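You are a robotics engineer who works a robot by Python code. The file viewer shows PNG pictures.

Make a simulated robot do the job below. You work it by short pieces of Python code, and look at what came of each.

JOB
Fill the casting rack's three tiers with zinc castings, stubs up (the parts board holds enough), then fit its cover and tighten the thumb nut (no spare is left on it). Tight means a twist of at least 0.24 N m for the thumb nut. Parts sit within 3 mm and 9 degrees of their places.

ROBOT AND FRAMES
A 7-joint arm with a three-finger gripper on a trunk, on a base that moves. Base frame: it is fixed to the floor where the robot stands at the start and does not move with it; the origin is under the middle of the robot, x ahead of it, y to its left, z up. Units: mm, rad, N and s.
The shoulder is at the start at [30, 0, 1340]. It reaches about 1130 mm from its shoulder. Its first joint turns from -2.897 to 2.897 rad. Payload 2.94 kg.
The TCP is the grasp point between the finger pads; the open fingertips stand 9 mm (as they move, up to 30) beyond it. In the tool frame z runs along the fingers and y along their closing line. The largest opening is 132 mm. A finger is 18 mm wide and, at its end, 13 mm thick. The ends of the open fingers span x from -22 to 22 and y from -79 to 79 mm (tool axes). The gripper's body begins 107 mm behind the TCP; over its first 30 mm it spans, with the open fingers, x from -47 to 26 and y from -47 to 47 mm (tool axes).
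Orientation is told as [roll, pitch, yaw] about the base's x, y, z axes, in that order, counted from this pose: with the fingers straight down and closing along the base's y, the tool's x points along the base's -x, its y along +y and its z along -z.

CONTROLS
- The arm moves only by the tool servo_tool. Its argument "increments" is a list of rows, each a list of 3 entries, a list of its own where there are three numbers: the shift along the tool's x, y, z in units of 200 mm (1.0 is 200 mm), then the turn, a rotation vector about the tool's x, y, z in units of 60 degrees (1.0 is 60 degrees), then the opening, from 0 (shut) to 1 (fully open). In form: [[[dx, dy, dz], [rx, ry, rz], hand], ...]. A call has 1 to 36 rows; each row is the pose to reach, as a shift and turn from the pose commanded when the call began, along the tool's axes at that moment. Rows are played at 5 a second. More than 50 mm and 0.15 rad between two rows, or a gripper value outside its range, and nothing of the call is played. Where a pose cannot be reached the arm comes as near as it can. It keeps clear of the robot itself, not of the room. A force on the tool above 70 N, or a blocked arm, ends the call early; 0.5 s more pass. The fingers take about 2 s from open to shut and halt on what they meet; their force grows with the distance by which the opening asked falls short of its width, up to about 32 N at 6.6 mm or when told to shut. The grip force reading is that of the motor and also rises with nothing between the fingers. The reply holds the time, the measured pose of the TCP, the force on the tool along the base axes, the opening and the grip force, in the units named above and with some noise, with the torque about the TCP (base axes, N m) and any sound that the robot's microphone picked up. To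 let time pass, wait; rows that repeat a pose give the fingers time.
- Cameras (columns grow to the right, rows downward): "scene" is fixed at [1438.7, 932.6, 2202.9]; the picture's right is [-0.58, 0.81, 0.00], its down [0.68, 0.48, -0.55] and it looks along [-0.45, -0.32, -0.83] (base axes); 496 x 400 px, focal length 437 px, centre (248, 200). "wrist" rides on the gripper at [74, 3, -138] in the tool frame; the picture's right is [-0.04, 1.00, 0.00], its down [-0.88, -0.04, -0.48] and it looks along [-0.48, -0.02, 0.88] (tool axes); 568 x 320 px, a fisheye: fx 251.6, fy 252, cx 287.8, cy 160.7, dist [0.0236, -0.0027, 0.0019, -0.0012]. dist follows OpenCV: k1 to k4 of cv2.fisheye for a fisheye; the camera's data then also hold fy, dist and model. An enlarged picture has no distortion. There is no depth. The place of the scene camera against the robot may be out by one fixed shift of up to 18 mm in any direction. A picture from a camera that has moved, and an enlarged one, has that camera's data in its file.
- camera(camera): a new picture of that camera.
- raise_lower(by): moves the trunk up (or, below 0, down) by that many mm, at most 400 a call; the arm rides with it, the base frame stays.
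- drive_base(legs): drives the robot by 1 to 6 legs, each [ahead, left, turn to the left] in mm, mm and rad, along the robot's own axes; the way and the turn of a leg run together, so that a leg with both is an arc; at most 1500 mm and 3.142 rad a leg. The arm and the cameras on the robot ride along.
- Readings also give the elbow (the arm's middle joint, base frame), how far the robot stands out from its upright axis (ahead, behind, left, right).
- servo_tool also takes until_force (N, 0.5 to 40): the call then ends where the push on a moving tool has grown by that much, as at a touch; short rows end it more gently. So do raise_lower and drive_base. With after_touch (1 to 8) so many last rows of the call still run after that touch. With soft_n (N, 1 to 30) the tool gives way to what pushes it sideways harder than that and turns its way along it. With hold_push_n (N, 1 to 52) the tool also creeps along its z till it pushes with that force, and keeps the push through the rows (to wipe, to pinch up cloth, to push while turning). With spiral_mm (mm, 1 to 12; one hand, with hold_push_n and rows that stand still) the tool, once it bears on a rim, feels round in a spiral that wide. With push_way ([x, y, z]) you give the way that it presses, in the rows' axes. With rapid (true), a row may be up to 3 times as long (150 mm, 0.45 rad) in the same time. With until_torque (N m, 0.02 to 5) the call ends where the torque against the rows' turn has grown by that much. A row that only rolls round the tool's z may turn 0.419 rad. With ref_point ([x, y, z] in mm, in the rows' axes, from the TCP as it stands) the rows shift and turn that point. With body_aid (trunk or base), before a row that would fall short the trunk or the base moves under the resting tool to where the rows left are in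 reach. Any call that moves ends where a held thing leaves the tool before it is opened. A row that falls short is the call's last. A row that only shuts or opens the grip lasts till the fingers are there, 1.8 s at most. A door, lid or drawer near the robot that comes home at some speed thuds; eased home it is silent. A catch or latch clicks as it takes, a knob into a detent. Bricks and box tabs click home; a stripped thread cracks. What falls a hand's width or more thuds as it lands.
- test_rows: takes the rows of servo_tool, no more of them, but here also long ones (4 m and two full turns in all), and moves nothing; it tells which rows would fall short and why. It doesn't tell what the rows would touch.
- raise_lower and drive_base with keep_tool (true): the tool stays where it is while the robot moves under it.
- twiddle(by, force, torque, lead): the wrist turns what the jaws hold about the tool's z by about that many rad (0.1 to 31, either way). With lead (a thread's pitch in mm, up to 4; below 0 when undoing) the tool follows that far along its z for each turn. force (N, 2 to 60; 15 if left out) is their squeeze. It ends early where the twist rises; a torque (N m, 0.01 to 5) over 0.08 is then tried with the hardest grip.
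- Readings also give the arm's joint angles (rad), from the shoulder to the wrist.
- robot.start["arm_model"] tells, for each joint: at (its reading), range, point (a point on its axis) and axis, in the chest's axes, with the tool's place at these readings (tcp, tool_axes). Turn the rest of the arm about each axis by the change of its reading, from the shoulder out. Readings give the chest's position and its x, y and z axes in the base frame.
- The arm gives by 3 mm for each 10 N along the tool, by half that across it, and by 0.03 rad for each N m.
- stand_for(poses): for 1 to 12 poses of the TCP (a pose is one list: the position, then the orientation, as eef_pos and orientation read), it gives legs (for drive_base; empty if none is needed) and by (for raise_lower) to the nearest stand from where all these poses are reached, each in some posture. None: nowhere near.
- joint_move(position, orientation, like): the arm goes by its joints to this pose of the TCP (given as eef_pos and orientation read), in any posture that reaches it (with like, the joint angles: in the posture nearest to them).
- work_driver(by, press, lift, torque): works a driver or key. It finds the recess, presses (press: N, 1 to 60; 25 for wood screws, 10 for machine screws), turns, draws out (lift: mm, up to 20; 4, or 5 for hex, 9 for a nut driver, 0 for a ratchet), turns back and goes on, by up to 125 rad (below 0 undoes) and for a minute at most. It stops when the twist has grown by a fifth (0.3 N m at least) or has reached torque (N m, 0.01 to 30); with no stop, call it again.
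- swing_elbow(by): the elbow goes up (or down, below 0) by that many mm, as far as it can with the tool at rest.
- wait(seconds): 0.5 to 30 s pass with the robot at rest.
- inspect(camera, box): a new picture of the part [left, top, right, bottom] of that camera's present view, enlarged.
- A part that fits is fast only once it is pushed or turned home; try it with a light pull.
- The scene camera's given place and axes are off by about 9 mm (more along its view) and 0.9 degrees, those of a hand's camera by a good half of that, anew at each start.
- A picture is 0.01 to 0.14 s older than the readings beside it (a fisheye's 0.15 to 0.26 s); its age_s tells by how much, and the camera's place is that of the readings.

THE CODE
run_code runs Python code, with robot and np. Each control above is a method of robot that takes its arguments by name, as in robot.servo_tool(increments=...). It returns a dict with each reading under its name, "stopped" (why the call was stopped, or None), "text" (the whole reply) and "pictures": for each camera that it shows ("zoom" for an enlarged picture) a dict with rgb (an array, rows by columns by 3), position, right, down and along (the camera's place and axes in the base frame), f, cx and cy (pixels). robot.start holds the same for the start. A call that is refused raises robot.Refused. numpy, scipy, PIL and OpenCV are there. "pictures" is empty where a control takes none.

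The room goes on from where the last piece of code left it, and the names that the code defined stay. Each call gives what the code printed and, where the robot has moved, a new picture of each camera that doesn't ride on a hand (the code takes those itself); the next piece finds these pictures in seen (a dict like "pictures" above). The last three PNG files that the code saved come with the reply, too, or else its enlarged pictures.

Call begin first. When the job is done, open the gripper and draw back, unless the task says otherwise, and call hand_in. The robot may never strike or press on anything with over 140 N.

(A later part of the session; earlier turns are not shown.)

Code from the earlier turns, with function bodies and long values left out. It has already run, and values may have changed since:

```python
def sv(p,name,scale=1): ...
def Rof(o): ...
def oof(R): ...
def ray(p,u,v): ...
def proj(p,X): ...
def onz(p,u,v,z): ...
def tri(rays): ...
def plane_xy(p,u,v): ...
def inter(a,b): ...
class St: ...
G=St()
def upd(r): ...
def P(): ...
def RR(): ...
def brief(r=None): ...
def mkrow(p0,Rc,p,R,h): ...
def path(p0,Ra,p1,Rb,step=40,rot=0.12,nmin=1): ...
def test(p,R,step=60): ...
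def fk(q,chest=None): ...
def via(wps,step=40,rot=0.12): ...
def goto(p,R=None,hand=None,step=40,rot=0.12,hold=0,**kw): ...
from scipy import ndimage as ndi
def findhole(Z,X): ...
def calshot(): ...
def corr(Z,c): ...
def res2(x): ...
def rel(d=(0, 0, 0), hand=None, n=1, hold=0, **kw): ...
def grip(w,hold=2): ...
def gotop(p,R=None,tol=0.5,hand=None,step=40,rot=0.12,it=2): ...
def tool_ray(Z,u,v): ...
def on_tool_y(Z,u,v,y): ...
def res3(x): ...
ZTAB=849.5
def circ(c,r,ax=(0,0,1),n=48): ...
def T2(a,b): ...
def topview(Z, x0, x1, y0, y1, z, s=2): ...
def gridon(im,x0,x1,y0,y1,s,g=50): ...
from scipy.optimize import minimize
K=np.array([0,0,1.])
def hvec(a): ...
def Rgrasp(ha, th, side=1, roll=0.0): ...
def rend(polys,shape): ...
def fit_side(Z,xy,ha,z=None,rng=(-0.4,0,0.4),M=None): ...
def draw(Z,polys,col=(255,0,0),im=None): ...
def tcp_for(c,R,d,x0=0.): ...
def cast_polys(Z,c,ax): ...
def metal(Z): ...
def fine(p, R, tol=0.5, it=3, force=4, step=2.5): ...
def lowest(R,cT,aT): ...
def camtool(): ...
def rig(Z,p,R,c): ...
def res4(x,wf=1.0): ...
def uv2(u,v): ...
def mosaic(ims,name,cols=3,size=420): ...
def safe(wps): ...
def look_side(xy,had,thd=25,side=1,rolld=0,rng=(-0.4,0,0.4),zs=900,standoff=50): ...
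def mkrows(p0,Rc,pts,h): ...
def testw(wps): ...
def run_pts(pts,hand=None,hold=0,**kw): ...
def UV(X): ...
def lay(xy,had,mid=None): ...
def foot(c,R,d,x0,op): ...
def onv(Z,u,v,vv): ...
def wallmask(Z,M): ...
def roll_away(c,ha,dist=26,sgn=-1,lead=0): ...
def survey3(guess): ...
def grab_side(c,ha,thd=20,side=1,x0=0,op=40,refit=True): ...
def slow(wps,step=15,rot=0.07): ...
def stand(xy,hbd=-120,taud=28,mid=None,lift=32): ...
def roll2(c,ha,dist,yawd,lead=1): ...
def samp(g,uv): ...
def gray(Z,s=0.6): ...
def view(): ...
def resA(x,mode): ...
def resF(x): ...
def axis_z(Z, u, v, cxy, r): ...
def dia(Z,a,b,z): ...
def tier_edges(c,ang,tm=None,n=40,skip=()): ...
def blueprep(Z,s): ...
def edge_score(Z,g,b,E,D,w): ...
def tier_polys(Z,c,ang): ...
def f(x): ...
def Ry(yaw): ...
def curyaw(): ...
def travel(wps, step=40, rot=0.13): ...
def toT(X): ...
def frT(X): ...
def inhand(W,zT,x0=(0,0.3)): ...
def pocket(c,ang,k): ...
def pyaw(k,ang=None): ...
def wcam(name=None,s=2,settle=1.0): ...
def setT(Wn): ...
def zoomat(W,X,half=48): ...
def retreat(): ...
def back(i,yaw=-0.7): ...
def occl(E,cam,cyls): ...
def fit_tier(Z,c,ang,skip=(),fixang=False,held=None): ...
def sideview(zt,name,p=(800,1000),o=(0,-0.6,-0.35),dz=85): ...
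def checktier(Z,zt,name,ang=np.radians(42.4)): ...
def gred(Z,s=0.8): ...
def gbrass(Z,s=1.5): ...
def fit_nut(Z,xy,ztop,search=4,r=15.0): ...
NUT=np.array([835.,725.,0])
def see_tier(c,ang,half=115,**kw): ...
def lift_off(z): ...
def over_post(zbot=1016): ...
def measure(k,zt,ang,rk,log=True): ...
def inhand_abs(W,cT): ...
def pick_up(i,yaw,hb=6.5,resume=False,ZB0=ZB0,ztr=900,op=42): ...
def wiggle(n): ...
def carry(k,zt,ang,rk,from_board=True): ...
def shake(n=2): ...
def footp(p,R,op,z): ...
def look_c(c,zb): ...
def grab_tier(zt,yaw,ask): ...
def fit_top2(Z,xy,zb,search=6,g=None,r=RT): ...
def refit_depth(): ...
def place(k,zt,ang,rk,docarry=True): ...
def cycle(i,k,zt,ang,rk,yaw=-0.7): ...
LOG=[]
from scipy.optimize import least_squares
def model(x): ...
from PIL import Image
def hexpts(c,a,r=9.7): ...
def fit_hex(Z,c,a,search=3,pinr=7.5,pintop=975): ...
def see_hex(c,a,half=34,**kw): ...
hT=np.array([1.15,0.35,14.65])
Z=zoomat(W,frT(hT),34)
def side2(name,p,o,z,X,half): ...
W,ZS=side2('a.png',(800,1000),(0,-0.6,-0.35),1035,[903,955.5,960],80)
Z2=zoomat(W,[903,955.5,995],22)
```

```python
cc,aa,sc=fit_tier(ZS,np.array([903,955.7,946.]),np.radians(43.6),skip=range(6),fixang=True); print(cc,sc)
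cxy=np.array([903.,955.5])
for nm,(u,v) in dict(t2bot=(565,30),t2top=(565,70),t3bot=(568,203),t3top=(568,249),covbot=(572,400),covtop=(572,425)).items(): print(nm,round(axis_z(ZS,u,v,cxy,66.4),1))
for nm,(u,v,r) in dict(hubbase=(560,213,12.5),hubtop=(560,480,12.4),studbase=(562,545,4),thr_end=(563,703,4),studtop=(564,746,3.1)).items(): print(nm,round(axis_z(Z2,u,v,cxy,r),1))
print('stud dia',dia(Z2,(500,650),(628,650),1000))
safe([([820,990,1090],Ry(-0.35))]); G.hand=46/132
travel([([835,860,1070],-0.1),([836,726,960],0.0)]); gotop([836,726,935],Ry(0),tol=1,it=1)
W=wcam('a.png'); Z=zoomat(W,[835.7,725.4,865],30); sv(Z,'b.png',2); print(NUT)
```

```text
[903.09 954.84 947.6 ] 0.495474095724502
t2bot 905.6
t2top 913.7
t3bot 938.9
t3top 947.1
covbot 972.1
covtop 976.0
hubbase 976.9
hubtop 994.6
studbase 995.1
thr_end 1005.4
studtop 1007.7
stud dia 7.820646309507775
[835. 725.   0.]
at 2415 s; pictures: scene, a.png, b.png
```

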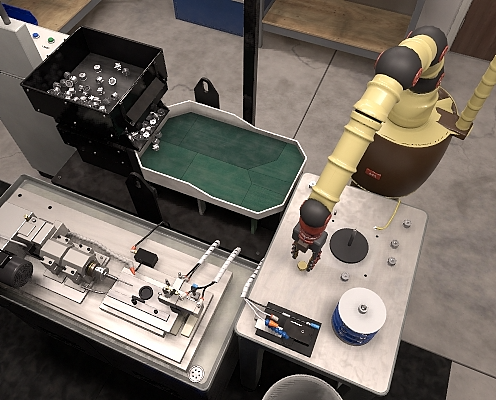

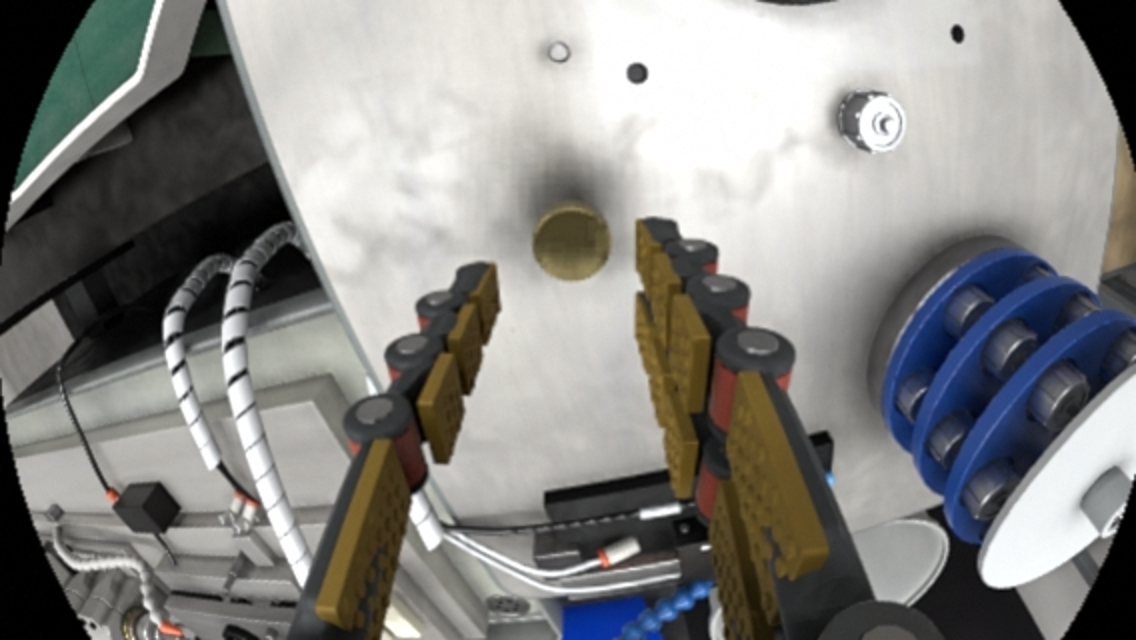

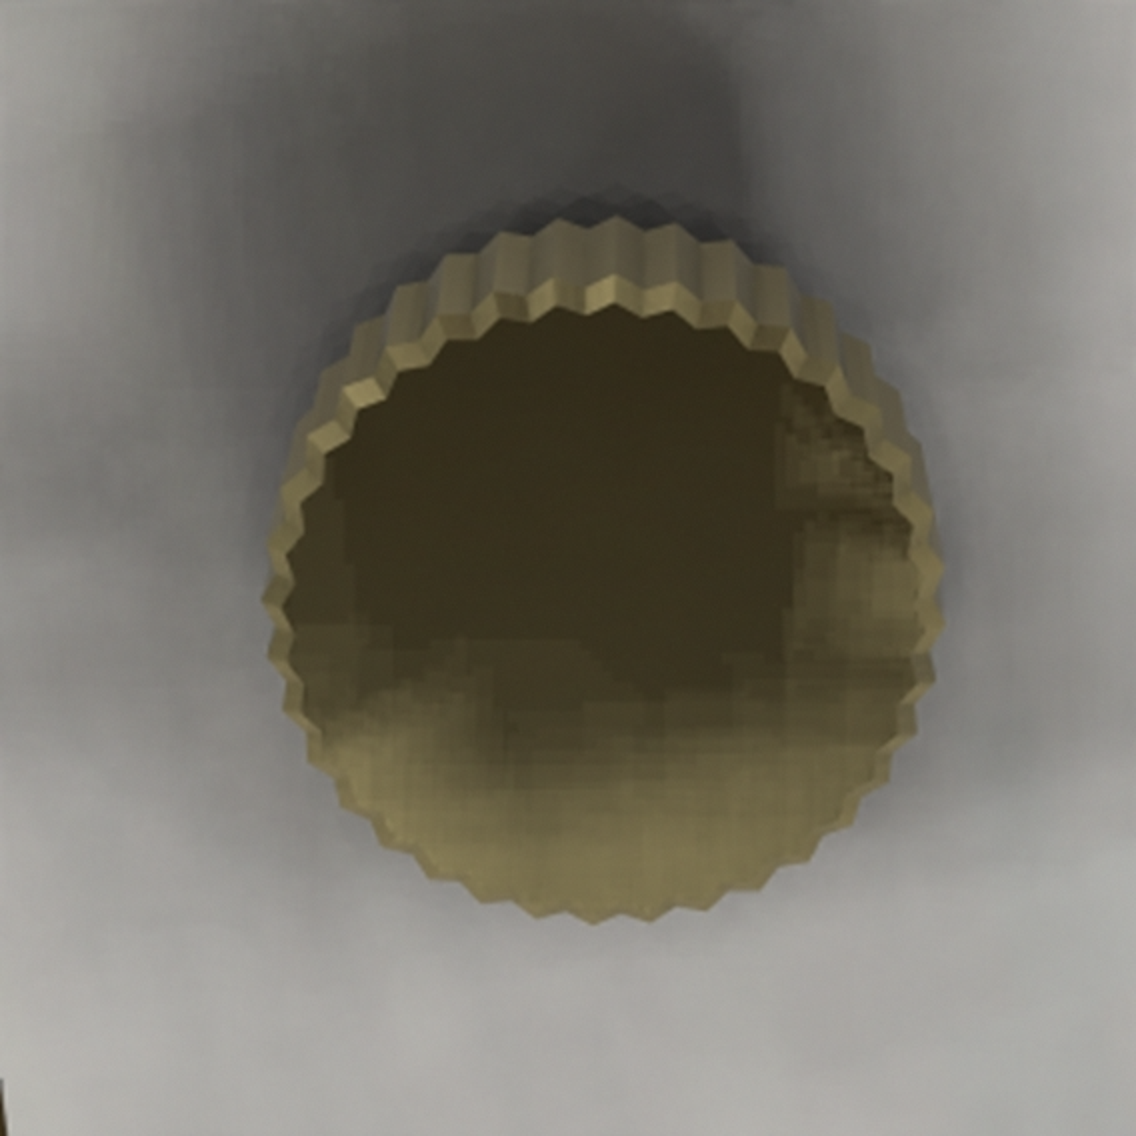

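```python
RN=15.3
def chroma(Z,s=1.2):
    im=ndi.gaussian_filter(Z['rgb'].astype(np.float32),(s,s,0)); return np.clip((im[...,0]-im[...,2])/(im.sum(2)+10),0.03,0.12)/0.09
def fit_nut2(Z,c,search=4,span=1.75):
    g=chroma(Z); d=c-Z['position']; a0=np.arctan2(d[1],d[0])
    A=a0+np.linspace(-span,span,60); N=np.c_[np.cos(A),np.sin(A),0*A]; B=a0+np.pi+np.linspace(-0.9,0.9,30); M=np.c_[np.cos(B),np.sin(B),0*B]
    E=np.vstack([N*RN-K*0.8,M*RN-K*10.7]); D=np.vstack([N,M]); w=0.7
    def f(x):
        cc=c+[x[0],x[1],0]; return -np.mean([(samp(g,proj(Z,cc+E-D*ww))-samp(g,proj(Z,cc+E+D*ww))).mean() for ww in (0.25,0.5,0.8)])
    x0=np.array(min((f((i,j)),i,j) for i in np.arange(-search,search+.1,0.5) for j in np.arange(-search,search+.1,0.5))[1:])
    s=minimize(f,x0,method='Nelder-Mead',options=dict(initial_simplex=np.vstack([x0,x0+0.3*np.eye(2)]),xatol=0.01,fatol=1e-4))
    return c+[s.x[0],s.x[1],0],-s.fun
def see_nut(c,half=40,**kw):
    W=wcam(); c=np.array(c,float); Z=zoomat(W,c,half); c,sc=fit_nut2(Z,c,**kw); G.Z=Z
    G.last=draw(Z,[proj(Z,circ(c-K*0.8,RN)),proj(Z,circ(c-K*10.7,RN))]); print('  nut',c,round(sc,2),'T',toT(c),'off',G.off); return c,sc
LOG.clear(); R=Ry(0)
c,sc=see_nut([835.7,725.4,873.5],30); LOG.append(G.last); assert sc>0.5
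ok=fine(c+K*20+G.off,R,force=3,step=4,tol=0.8,it=2)
c,sc=see_nut(c); LOG.append(G.last); brief()
mosaic(LOG,'a.png',cols=2,size=568)
```

```text
nut [834.46 727.03 873.5 ] 0.83 T [ 2.22  1.85 59.87] off [1.96 0.95 1.9 ]
  nut [834.53 725.3  873.5 ] 0.84 T [ 1.31 -0.55 21.87] off [1.2  1.7  0.33]
t 2419.7 p [837.0, 727.6, 895.7] o [-0.005, 0.0, -0.003] F [0.0, -0.5, 0.0] T [0.02, -0.01, 0.01] w 46.1 gf 0.1 q [0.021, 0.668, 0.485, 1.251, -0.003, 0.73, -0.017]
at 2420 s; pictures: scene, a.png
```

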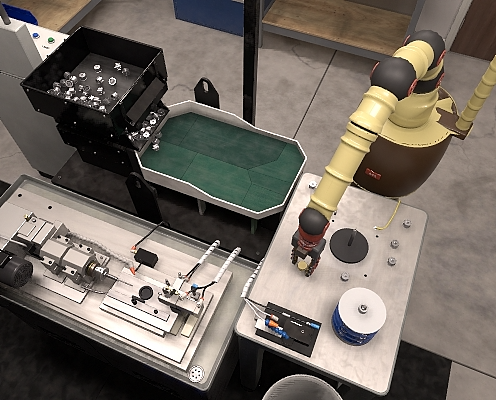

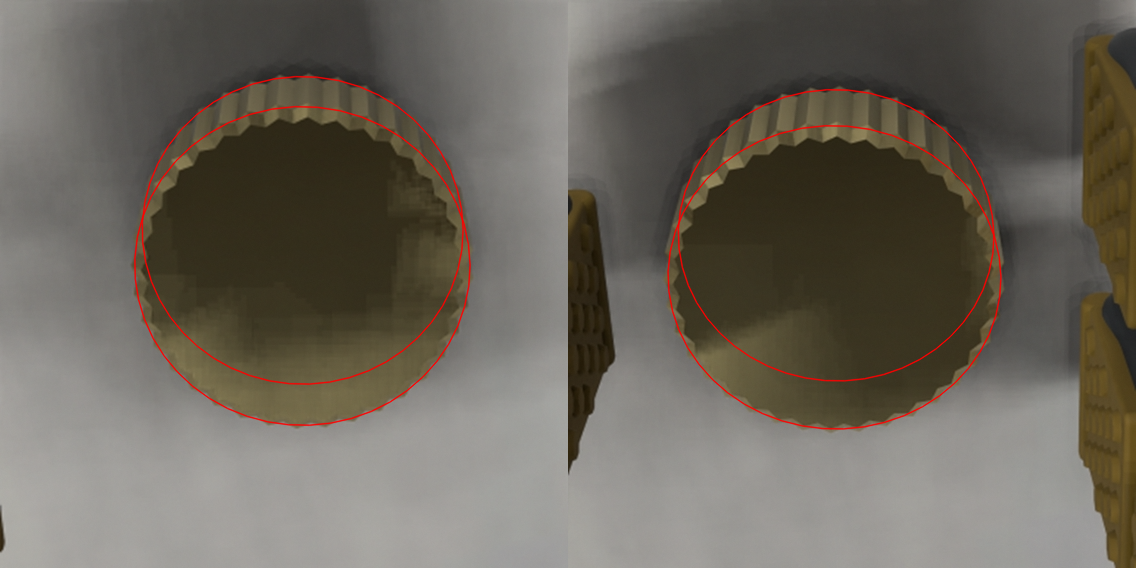

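```python
LOG.clear()
for j in range(5):
    t=toT(c)-[0,0.35,14]
    if np.linalg.norm(t[:2])<0.5 and abs(t[2])<1.3: break
    r=rel(G.Rt@t*(1 if j==0 else 0.8),n=3 if j==0 else 1,hold=1,until_force=3)
    c,sc=see_nut(c)
LOG.append(G.last)
grip(36,1); grip(25,4); brief()
c,sc=see_nut(c,span=1.1); nT=toT(c)
r=rel([0,0,8],n=4,hold=2); brief()
W=wcam(); c,sc=see_nut(frT(nT),span=1.1); LOG.append(G.last)
mosaic(LOG,'a.png',cols=2,size=568)
```

```text
nut [833.66 724.86 873.5 ] 0.86 T [ 0.2  -1.89 12.54] off [1.59 0.41 1.07]
  nut [833.46 725.54 873.5 ] 0.87 T [ 0.43  1.44 13.79] off [2.03 0.26 1.1 ]
  nut [833.16 725.87 873.5 ] 0.86 T [-0.34  0.4  15.  ] off [ 3.62 -0.62  0.3 ]
t 2428.1 p [835.2, 724.4, 888.4] o [-0.005, 0.0, -0.003] F [0.4, 0.0, 0.2] T [-0.04, 0.01, -0.04] w 30.6 gf 19.0 q [0.021, 0.675, 0.49, 1.251, -0.003, 0.717, -0.019]
  nut [833.26 725.6  873.5 ] 0.85 T [-0.32  0.19 14.77] off [ 2.28 -1.07  0.13]
t 2430.4 p [836.0, 725.9, 894.8] o [-0.005, 0.0, -0.003] F [0.7, 0.1, -1.5] T [-0.04, 0.02, 0.0] w 30.6 gf 19.3 q [0.023, 0.665, 0.487, 1.257, -0.003, 0.728, -0.019]
  nut [834.04 725.   879.82] 0.85 T [-0.3   0.15 14.77] off [2.27 0.98 0.11]
at 2432 s; pictures: scene, a.png
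```

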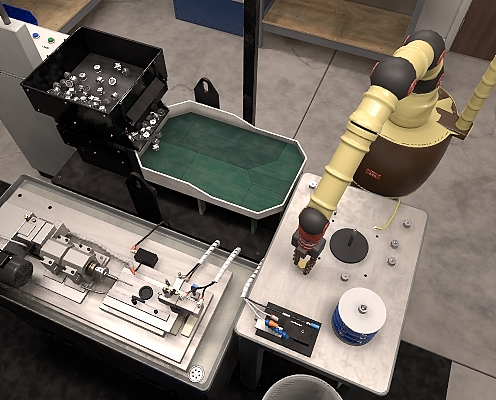

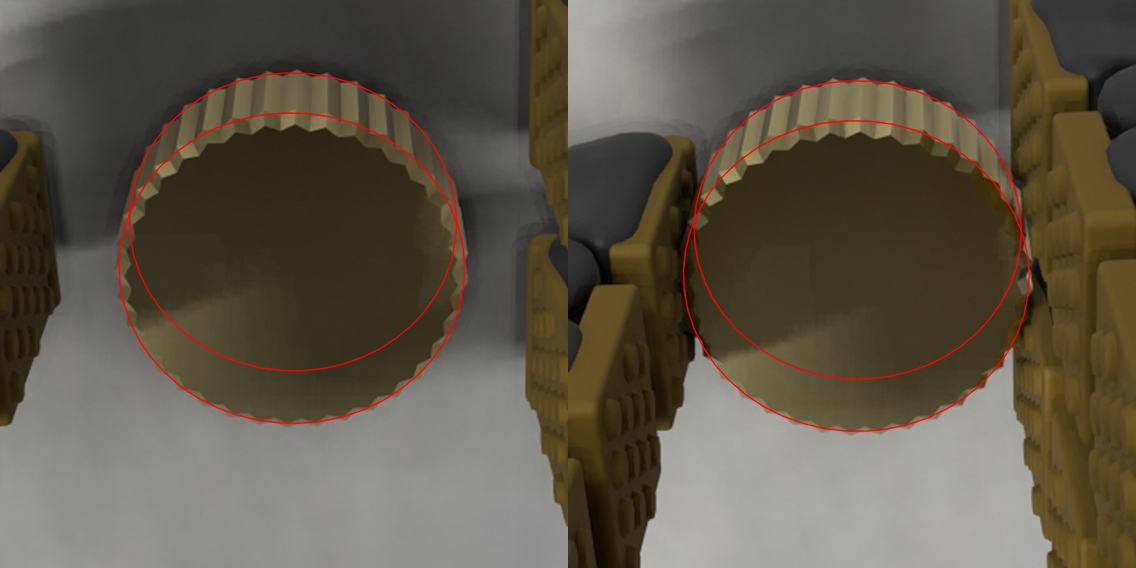

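```python
LOG.clear(); YN=2.4; R=Ry(YN); zb=nT[2]+24
p=P(); travel([([p[0],p[1],ZTAB+25+zb],0),([860,800,ZTAB+25+zb],1.2),([865,820,ZTAB+30+zb],YN)],step=25)
p=P(); travel([([p[0],p[1],1035+zb],YN),([903.5,955.3,1035+zb],YN)],step=25)
gotop([903.5,955.3,1035+zb],R,tol=1,it=1); brief()
c,sc=see_nut(frT(nT),span=1.1); LOG.append(G.last)
W=wcam('b.png'); Z=zoomat(W,[903,955.5,990],100); sv(Z,'a.png',2); Z2=zoomat(W,[903,955.5,998],24); sv(Z2,'c.png',2)
```

```text
t 2441.9 p [903.6, 955.6, 1073.1] o [0.001, 0.0, 2.403] F [0.2, -0.6, -1.4] T [0.0, -0.01, -0.02] w 30.6 gf 19.2 q [-0.281, 0.756, 0.248, 0.956, 0.0, 1.176, -2.124]
  nut [830.06 721.04 879.82] 0.0 T [103.31 223.44 192.55] off [-0.61 -0.36  0.81]
at 2444 s; pictures: scene, b.png, a.png, c.png
```

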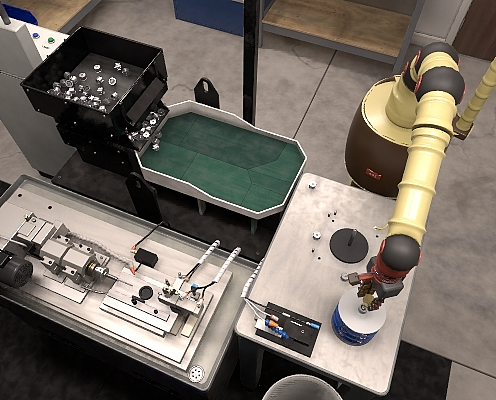

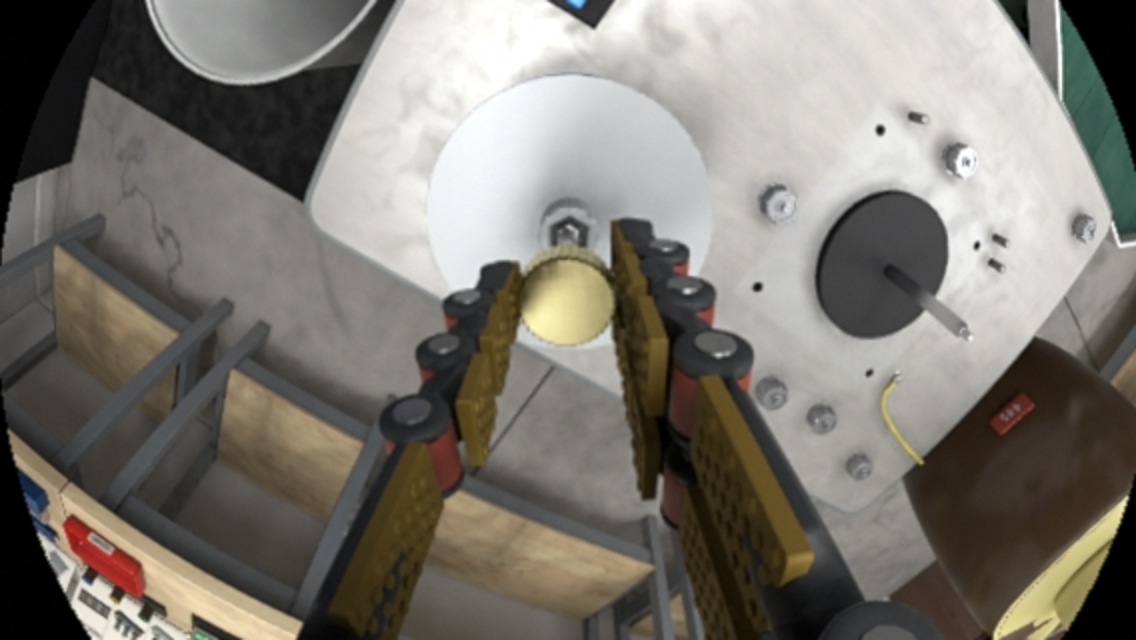

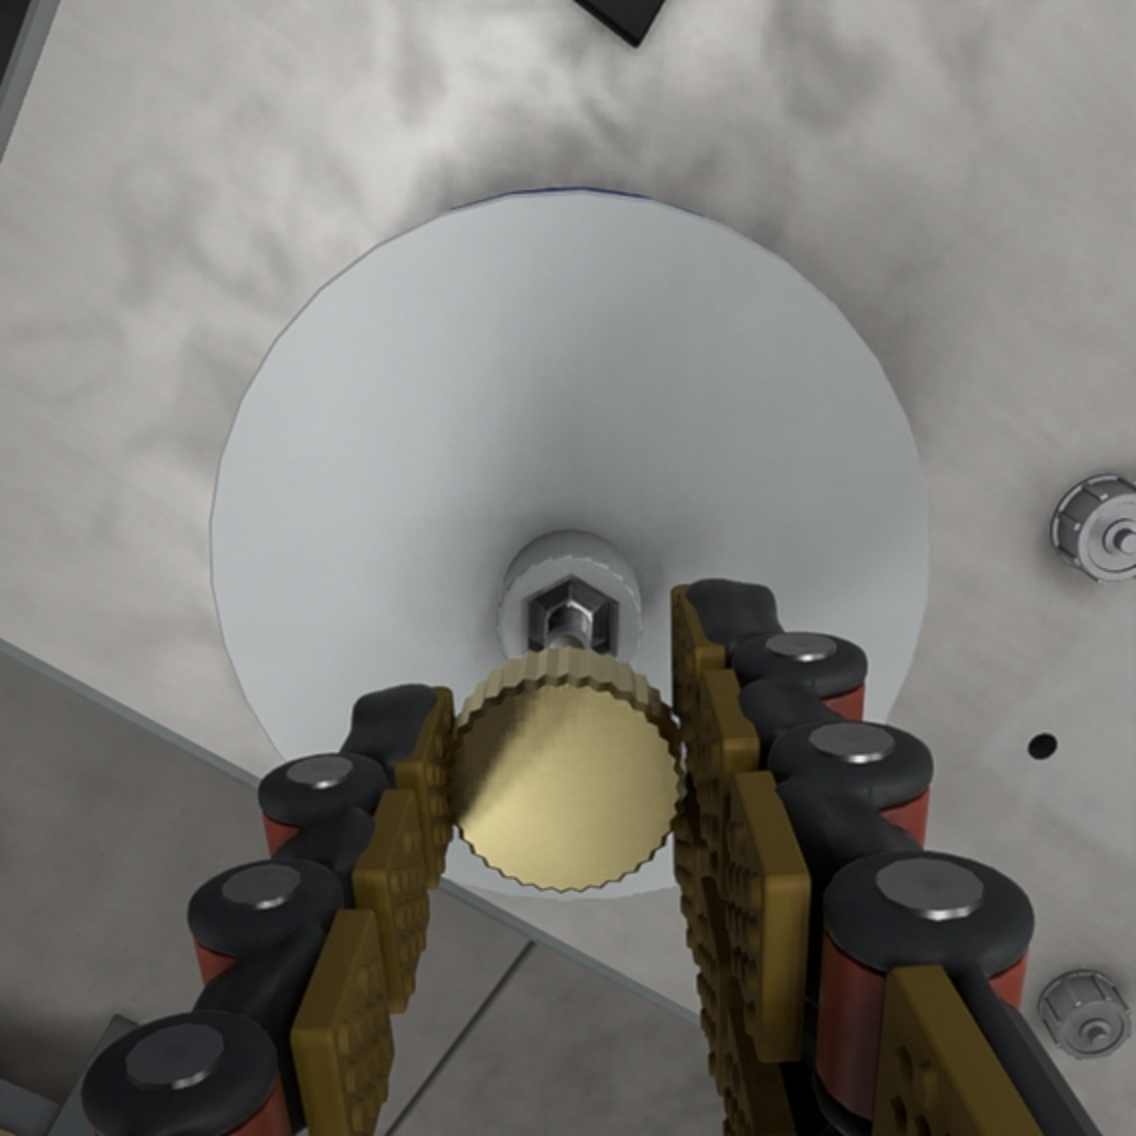

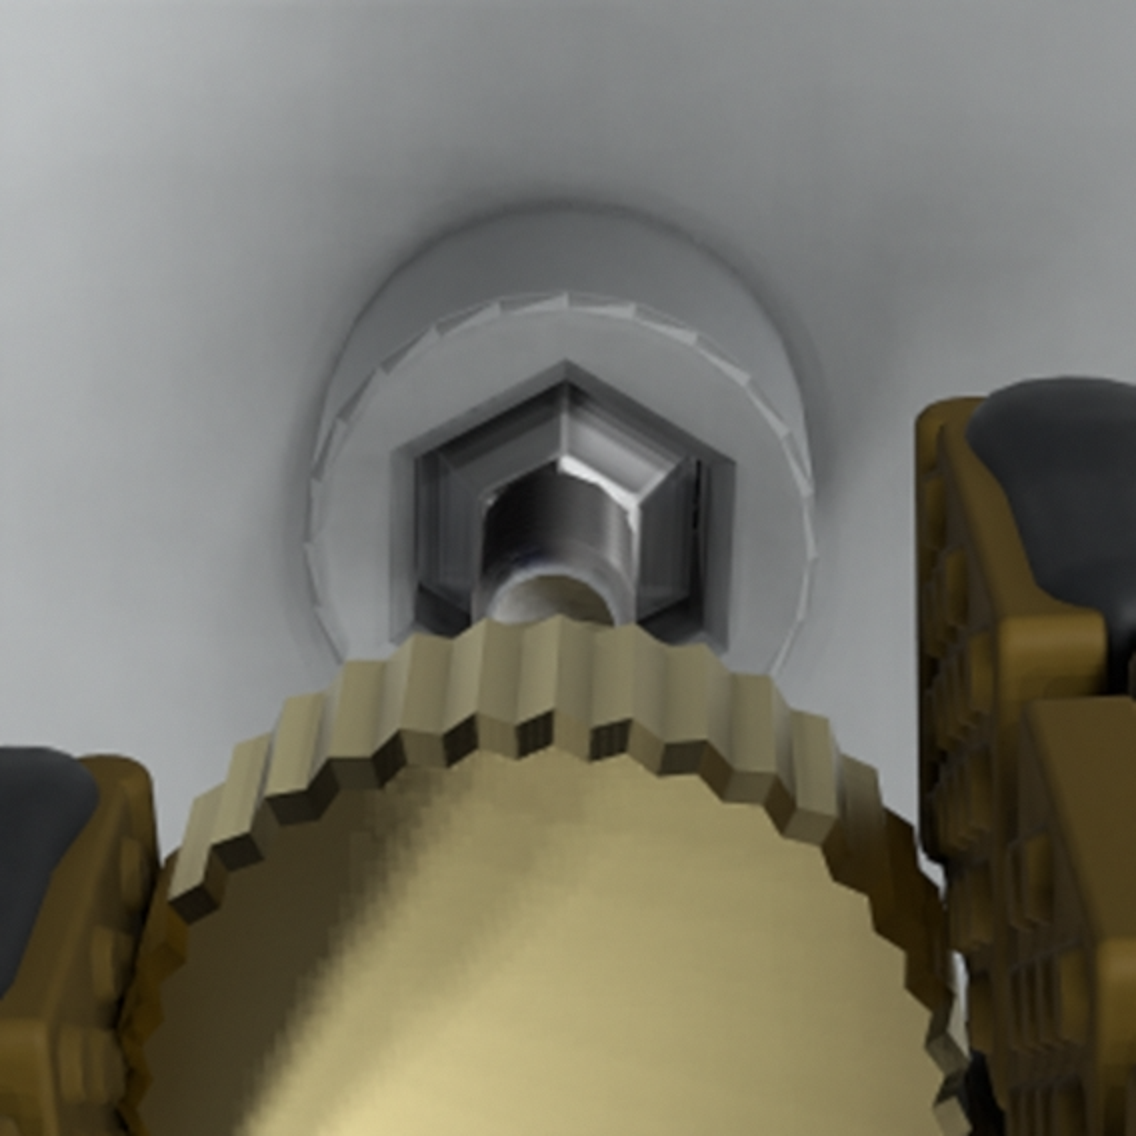

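```python
def fit_cover(Z,c,r=66.3):
    im=ndi.gaussian_filter(np.log(Z['rgb'].astype(np.float32)+8),(0.7,0.7,0))
    d=c-Z['position']; a0=np.arctan2(d[1],d[0]); A=a0+np.pi+np.linspace(-1.95,1.95,120); N=np.c_[np.cos(A),np.sin(A),0*A]
    c=c.copy()
    for rng in (4,1.5,1.0):
        ts=np.arange(-rng,rng+.01,0.1); pts=[]
        for n in N:
            uv=proj(Z,c+np.outer(r+ts,n))
            if uv.min()<2 or uv.max()>565: continue
            pr=np.stack([samp(im[...,k],uv) for k in range(3)],1); gr=np.abs(pr[4:]-pr[:-4]).sum(1); j=gr.argmax()
            if gr[j]>0.03: pts.append(uv[j+2])
        pts=np.array(pts)
        def res(x):
            Q=np.array([onz(Z,u,v,x[2]) for u,v in pts]); return np.hypot(Q[:,0]-x[0],Q[:,1]-x[1])-r
        s=least_squares(res,c,loss='soft_l1',f_scale=0.2); c=s.x
    return c,np.median(np.abs(s.fun)),len(pts)
def see_cover(c,half=120):
    W=wcam(); G.W=W; c=np.array(c,float); Z=zoomat(W,c,half); c,e,n=fit_cover(Z,c); G.Z=Z
    G.last=draw(Z,[proj(Z,circ(c,66.3)),proj(Z,circ(c,12.5)),proj(Z,circ(c+K*18.2,12.5))]); print('  cover',c,round(e,2),n,'T',toT(c),'off',G.off); return c
W=wcam(); c,sc=see_nut(frT(nT),span=1.1)
cv=see_cover([903,955.5,976.5],100); LOG=[G.last]
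Z2=zoomat(G.W,[903,955.5,998],24); 
LOG.append(draw(Z2,[proj(Z2,circ(cv,12.5)),proj(Z2,circ(cv+K*18.2,12.5)),proj(Z2,circ(cv+K*18.6,4)),proj(Z2,circ(cv+K*31.2,3.1)),proj(Z2,hexpts(cv+K*18.2,np.radians(12.4)))]))
mosaic(LOG,'a.png',cols=2,size=760)
```

```text
nut [ 903.78  955.9  1057.73] 0.81 T [-0.38  0.18 14.77] off [-0.61 -0.36  0.81]
  cover [903.79 954.99 976.63] 0.1 117 T [ 0.42  0.76 95.77] off [-0.61 -0.36  0.81]
at 2447 s; pictures: scene, a.png
```

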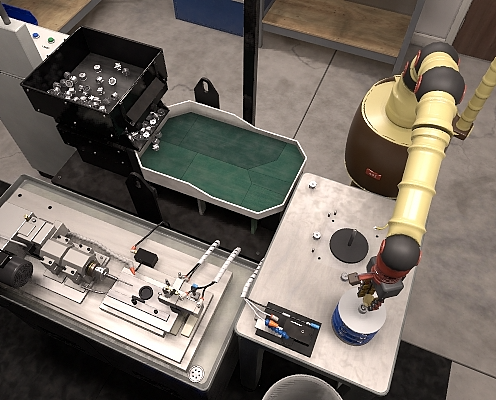

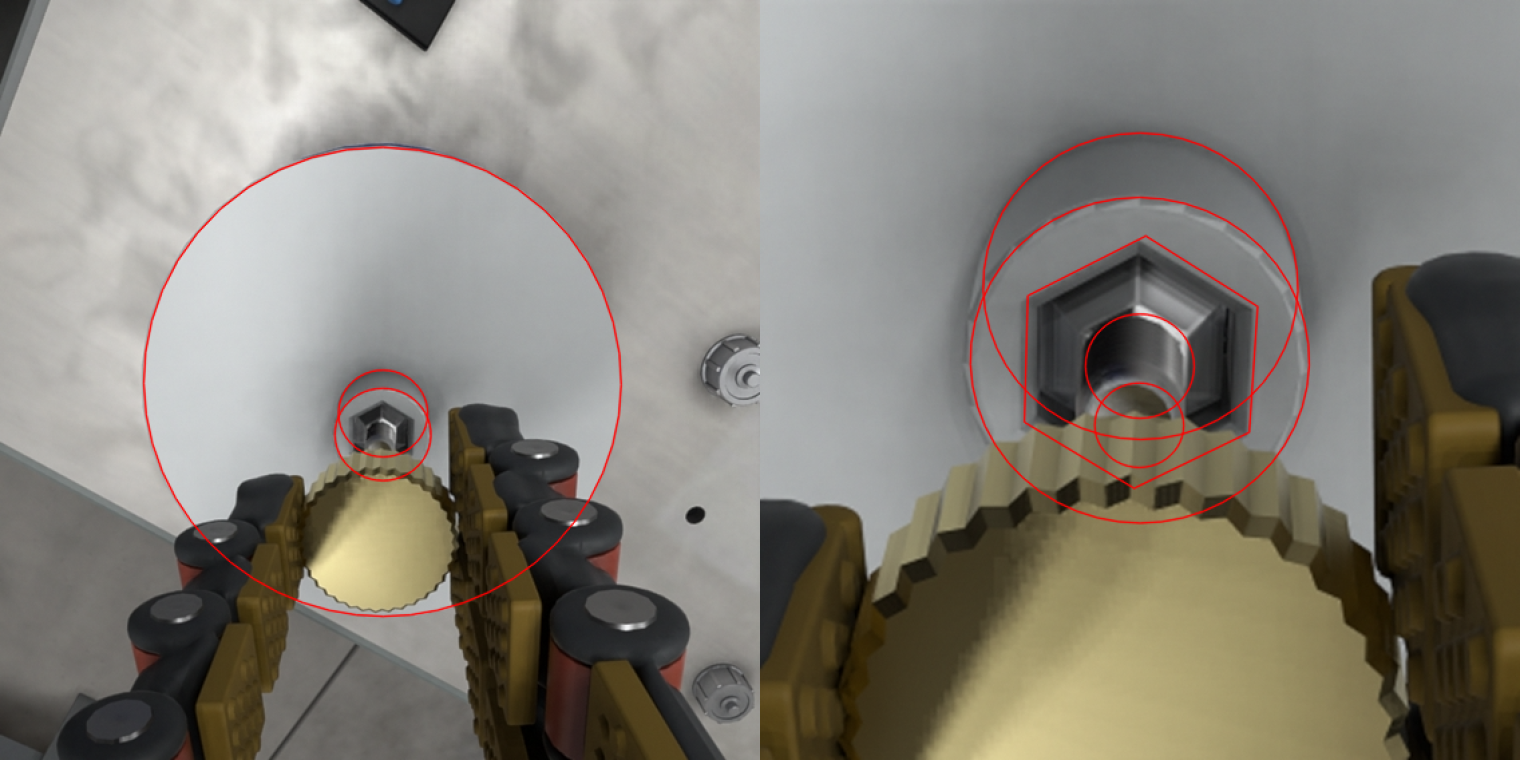

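```python
SOFF=G.Rt@np.array([-0.1,-0.5,0])+K*31.2; nT=np.array([-0.35,0.17,14.77])
def nerr():
    global cv
    cv=see_cover(cv); e=cv+SOFF-frT(nT+[0,0,24]); print('   stud - nut bottom',e,'F',G.r['force'],'T',G.r['wrist_torque']); return e
e=cv+SOFF-frT(nT+[0,0,24])
r=rel([e[0],e[1],e[2]+4],n=8,hold=1,until_force=3)
for j in range(4):
    e=nerr()
    if np.hypot(e[0],e[1])<0.5: break
    r=rel([e[0]*0.8,e[1]*0.8,min(e[2]+2.5,1)*0.8],n=1,hold=1,until_force=3)
r=rel([0,0,e[2]-7],n=12,hold=1,until_force=2); brief()
e=nerr(); Image.fromarray(G.last).resize((900,900)).save('a.png')
```

```text
cover [904.18 954.78 977.84] 0.11 117 T [-0.89  0.07 75.46] off [-1.47 -0.44  0.7 ]
   stud - nut bottom [-0.16  0.82 -5.49] F [-0.6, -0.8, -1.2] T [0.02, 0.01, 0.04]
  cover [904.72 954.21 977.29] 0.1 113 T [ 0.16  0.2  73.15] off [-2.16 -0.26 -0.15]
   stud - nut bottom [ 0.51  0.03 -3.19] F [-0.3, 1.2, -0.8] T [0.02, 0.0, 0.01]
  cover [905.79 954.09 976.14] 0.11 118 T [ 0.07  1.03 72.93] off [-2.43  0.3   2.12]
   stud - nut bottom [-0.1  -0.48 -2.97] F [-0.2, -0.6, -1.3] T [0.0, -0.01, -0.02]
t 2456.1 p [903.1, 954.7, 1041.2] o [-0.001, 0.0, 2.403] F [0.5, 0.9, -1.5] T [0.03, -0.02, 0.0] w 30.6 gf 18.8 q [-0.279, 0.775, 0.271, 0.965, 0.0, 1.124, -2.126]
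  cover [904.02 955.27 977.29] 0.1 118 T [-0.39  0.93 62.76] off [-0.94  0.13  0.65]
   stud - nut bottom [-0.28 -0.05  7.21] F [1.0, 1.8, -2.1] T [0.04, -0.06, -0.02]
at 2457 s; pictures: scene, a.png
```

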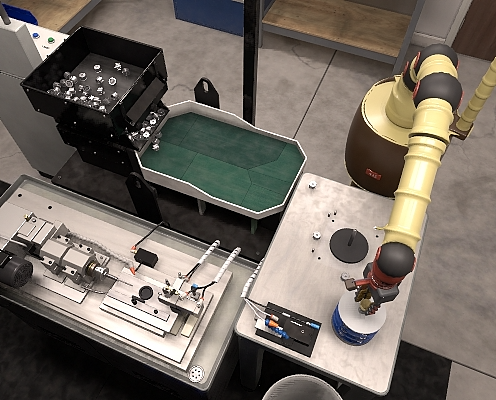

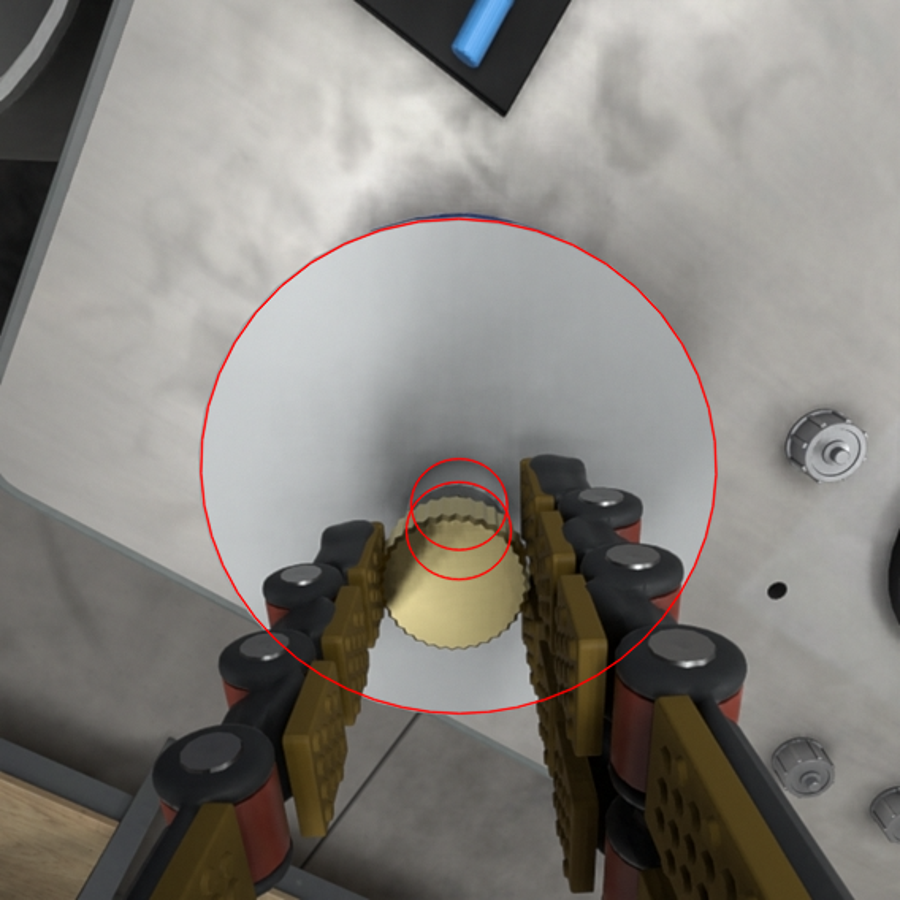

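```python
r=rel([-0.1,0.2,-8],n=12,hold=1,until_force=3); brief(); print(r['text'])
e=nerr(); c,sc=see_nut(frT(nT),span=1.1); Image.fromarray(G.last).resize((800,800)).save('a.png')
```

```text
STOPPED: stopped in row 5: the force on the tool changed by as much as was asked; the commanded pose now lies on the row's line, as far along as the tool got
t 2458.6 p [904.1, 955.7, 1040.7] o [-0.001, 0.0, 2.403] F [-0.1, -0.4, -0.7] T [0.03, -0.07, 0.03] w 30.6 gf 19.0 q [-0.281, 0.778, 0.271, 0.963, 0.0, 1.122, -2.126]
clock: 2458.6
eef_pos: [904.1, 955.7, 1040.7]
orientation: [-0.001, 0.0, 2.403]
force: [-0.1, -0.4, -0.7]
wrist_torque: [0.03, -0.07, 0.03]
grip_width: 30.6
gripper_force: 19.0
joint angles: [-0.281, 0.778, 0.271, 0.963, 0.0, 1.122, -2.126]
elbow: [519.7, 844.4, 1455.4]
joints allow a turn about the tool's z of: [5.061, -0.873]
trunk travel left (down, up): [-283.0, 257.0]
robot x, y, heading: [130.1, 744.1, -0.004]
stands out: [847.0, 286.0, 276.0, 270.0]
chest position: [140.5, 746.9, 1217.0]
chest axes: [[1.0, -0.0033, -0.0065], [0.0033, 1.0, -0.0026], [0.0065, 0.0026, 1.0]]
stopped in row 5: the force on the tool changed by as much as was asked; the commanded pose now lies on the row's line, as far along as the tool got
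  cover [904.04 955.3  977.14] 0.1 118 T [-0.39  0.89 62.91] off [-0.88  0.1   0.65]
   stud - nut bottom [-0.27 -0.03  7.06] F [1.0, -0.1, -0.3] T [0.03, -0.07, 0.0]
  nut [ 904.65  955.66 1025.28] 0.82 T [-0.26  0.19 14.77] off [-0.88  0.1   0.65]
at 2461 s; pictures: scene, a.png
```

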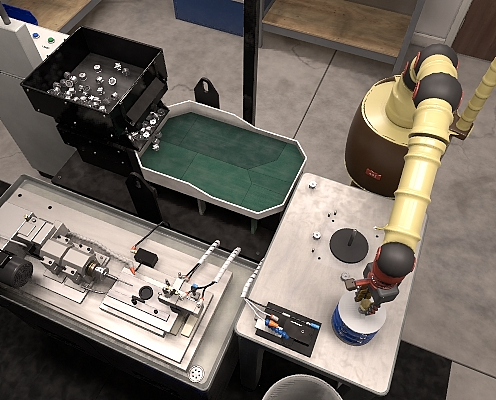

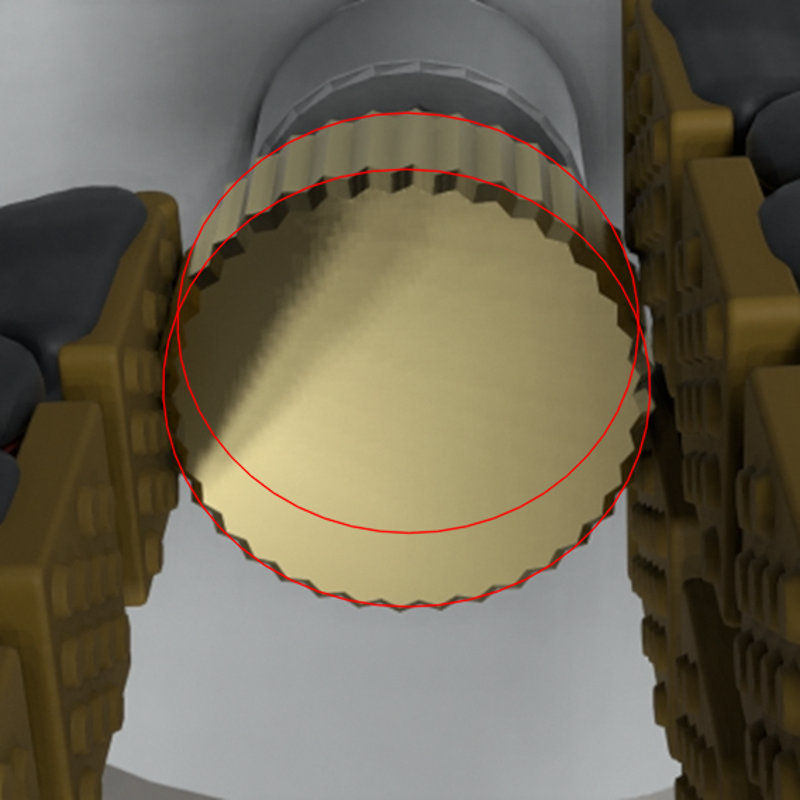

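```python
def roll(ang,step=0.15,lead=0,hold=1,**kw):
    n=int(np.ceil(abs(ang)/step)); rows=[[[0,0,float(lead*ang*(i+1)/n/(2*np.pi)/200)],[0,0,float(ang*(i+1)/n/(np.pi/3))],float(G.hand)] for i in range(n)]
    return upd(robot.servo_tool(increments=rows+[rows[-1]]*hold,**kw))
r=roll(4.6,hold_push_n=4,until_torque=0.15); brief(); print(r['text'][-400:])
cv=see_cover(cv); print(G.r['force'],G.r['wrist_torque']); LOG=[G.last]
c,sc=see_nut(frT(nT),span=1.1); LOG.append(G.last); mosaic(LOG,'a.png',cols=2,size=568)
```

```text
t 2467.2 p [904.3, 954.9, 1040.0] o [-0.001, -0.004, -2.203] F [-4.2, -2.4, 1.9] T [-0.07, 0.14, 0.04] w 30.6 gf 19.3 q [-0.281, 0.785, 0.272, 0.951, 0.0, 1.131, 2.48]
 angles: [-0.281, 0.785, 0.272, 0.951, 0.0, 1.131, 2.48]
elbow: [521.9, 848.8, 1452.1]
joints allow a turn about the tool's z of: [0.524, -5.411]
trunk travel left (down, up): [-283.0, 257.0]
robot x, y, heading: [130.2, 744.1, -0.004]
stands out: [840.0, 286.0, 296.0, 270.0]
chest position: [139.1, 745.8, 1218.7]
chest axes: [[1.0, -0.0033, -0.0056], [0.0033, 1.0, -0.0022], [0.0056, 0.0022, 1.0]]
  cover [904.25 956.07 977.44] 0.11 120 T [-0.49  0.64 61.58] off [ 0.09 -2.2   0.99]
[-3.5, -2.6, 3.3] [-0.03, 0.1, 0.01]
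  nut [ 904.21  956.7  1024.24] 0.8 T [-0.28  0.23 14.76] off [ 0.07 -2.22  1.01]
at 2469 s; pictures: scene, a.png
```

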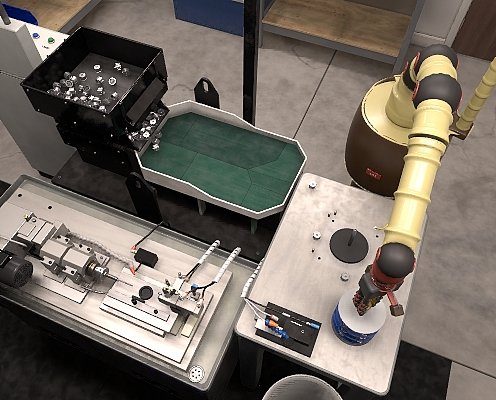

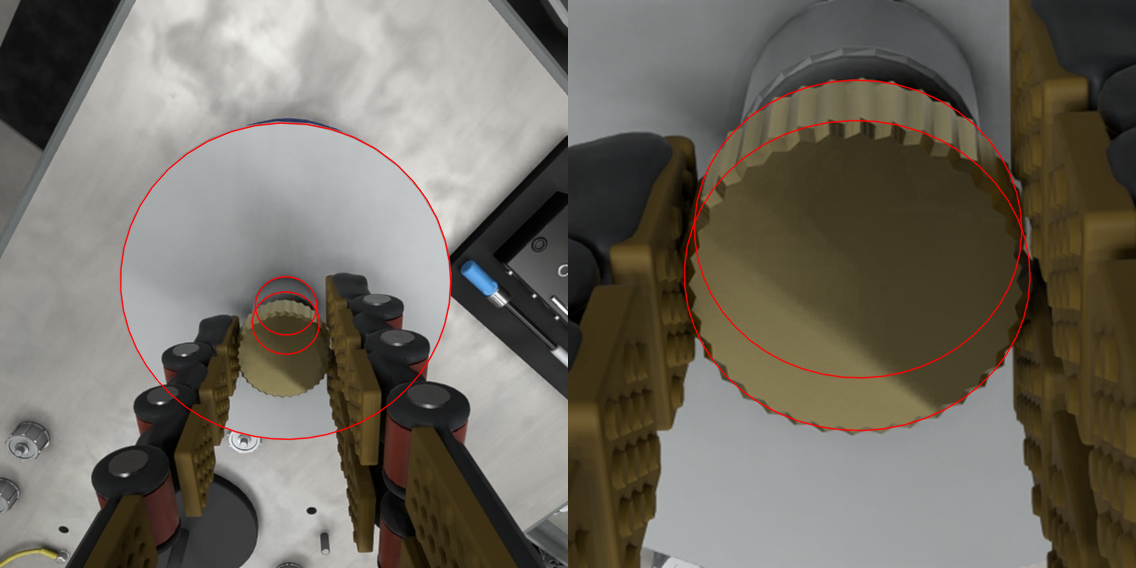

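```python
rel([-0.5,-0.35,0.8],n=1,hold=3); brief()
r=rel([0,0,3],n=8,hold=1,until_force=3); brief()
cv=see_cover(cv); print(G.r['force'],G.r['wrist_torque'])
c,sc=see_nut(frT(nT),span=1.1)
```

```text
t 2470.0 p [904.3, 954.9, 1040.0] o [-0.001, -0.002, -2.203] F [-0.4, -0.5, 0.7] T [-0.05, 0.1, -0.01] w 30.6 gf 19.3 q [-0.281, 0.778, 0.274, 0.96, 0.0, 1.124, 2.48]
STOPPED: stopped in row 6: the force on the tool changed by as much as was asked; the commanded pose now lies on the row's line, as far along as the tool got
t 2471.7 p [904.3, 954.8, 1040.0] o [-0.003, 0.0, -2.2] F [-0.7, 2.6, -0.1] T [0.0, 0.03, -0.05] w 30.6 gf 19.4 q [-0.279, 0.778, 0.276, 0.96, 0.003, 1.122, 2.475]
  cover [903.11 955.21 977.12] 0.11 120 T [-0.65  0.58 61.52] off [ 1.12 -1.26  1.36]
[-1.5, 3.7, -0.1] [-0.02, 0.02, -0.04]
  nut [ 903.09  955.78 1023.87] 0.81 T [-0.25  0.2  14.74] off [ 1.19 -1.29  1.4 ]
at 2474 s; pictures: scene, 2883_zoom.png, 2886_zoom.png
```

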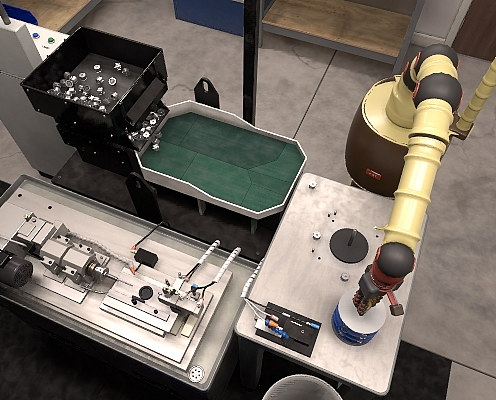

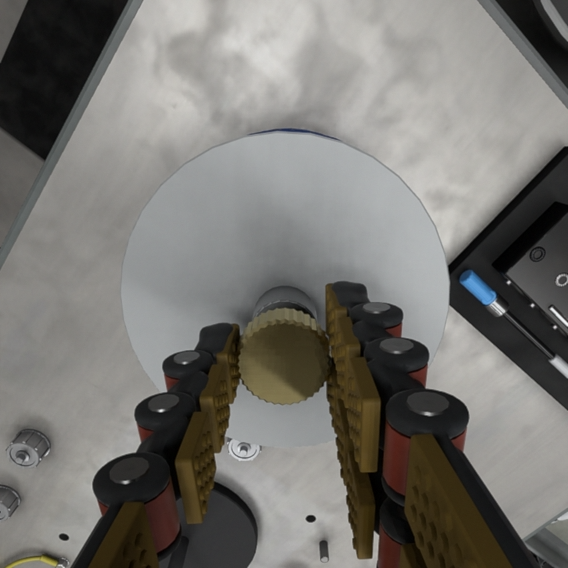

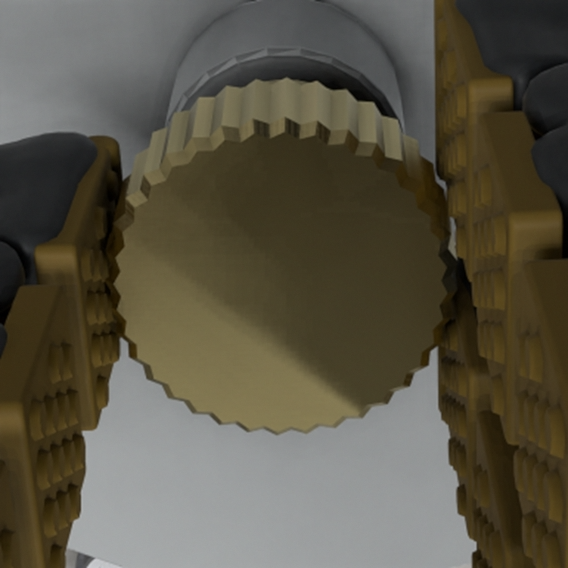

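```python
def centre_on_nut(depth=14.8,tol=0.5,it=4):
    global cv
    for j in range(it):
        cv=see_cover(cv); c,sc=see_nut([cv[0],cv[1],cv[2]+G.nh],span=1.5); t=toT(c)-[-0.25,0.2,depth]
        if np.linalg.norm(t[:2])<tol and abs(t[2])<1.3: break
        rel(G.Rt@t*0.8,n=1,hold=1,until_force=3)
    return c
G.nh=61.52-14.76
grip(42,4); r=roll(-3.2,step=0.3,until_force=4); brief()
c=centre_on_nut(); LOG=[G.last]
r=upd(robot.twiddle(by=12.5,force=15,torque=0.35,lead=1.25)); print(r['text'])
cv=see_cover(cv); G.nh-=2.5; c,sc=see_nut([cv[0],cv[1],cv[2]+G.nh],span=1.5); LOG.append(G.last); mosaic(LOG,'a.png',cols=2,size=568)
```

```text
t 2478.2 p [903.4, 955.2, 1039.2] o [-0.003, -0.001, 1.002] F [0.3, 0.1, 0.7] T [0.0, 0.0, 0.03] w 42.0 gf 0.0 q [-0.281, 0.773, 0.279, 0.962, 0.0, 1.119, -0.724]
  cover [904.74 954.18 975.3 ] 0.21 119 T [ 0.57  0.67 62.19] off [-1.76  1.26  1.41]
  nut [ 905.42  954.35 1022.06] 0.81 T [-0.1   0.16 15.43] off [-1.76  1.16  1.41]
clock: 2520.2
eef_pos: [902.9, 954.6, 1036.4]
orientation: [-0.006, 0.006, -2.086]
force: [0.5, -0.6, -0.6]
mean force: [0.5, 0.26, -0.01]
wrist_torque: [0.0, -0.01, 0.01]
grip_width: 45.7
gripper_force: 0.0
joint angles: [-0.278, 0.773, 0.288, 0.956, 0.01, 1.115, 2.354]
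elbow: [519.5, 843.5, 1453.6]
trunk travel left (down, up): [-283.0, 257.0]
robot x, y, heading: [130.2, 744.1, -0.004]
stands out: [831.0, 286.0, 300.0, 270.0]
chest position: [138.8, 747.2, 1218.2]
chest axes: [[1.0, -0.0033, -0.0065], [0.0033, 1.0, -0.0026], [0.0065, 0.0026, 1.0]]
fingers rolled: 12.497
strokes: 5
  cover [903.4  956.16 977.53] 0.11 119 T [-0.97  1.1  58.06] off [-0.17 -2.52  0.69]
  nut [ 903.47  956.99 1021.79] 0.81 T [ 0.01  0.49 13.82] off [-0.17 -2.52  0.69]
at 2522 s; pictures: scene, a.png
```

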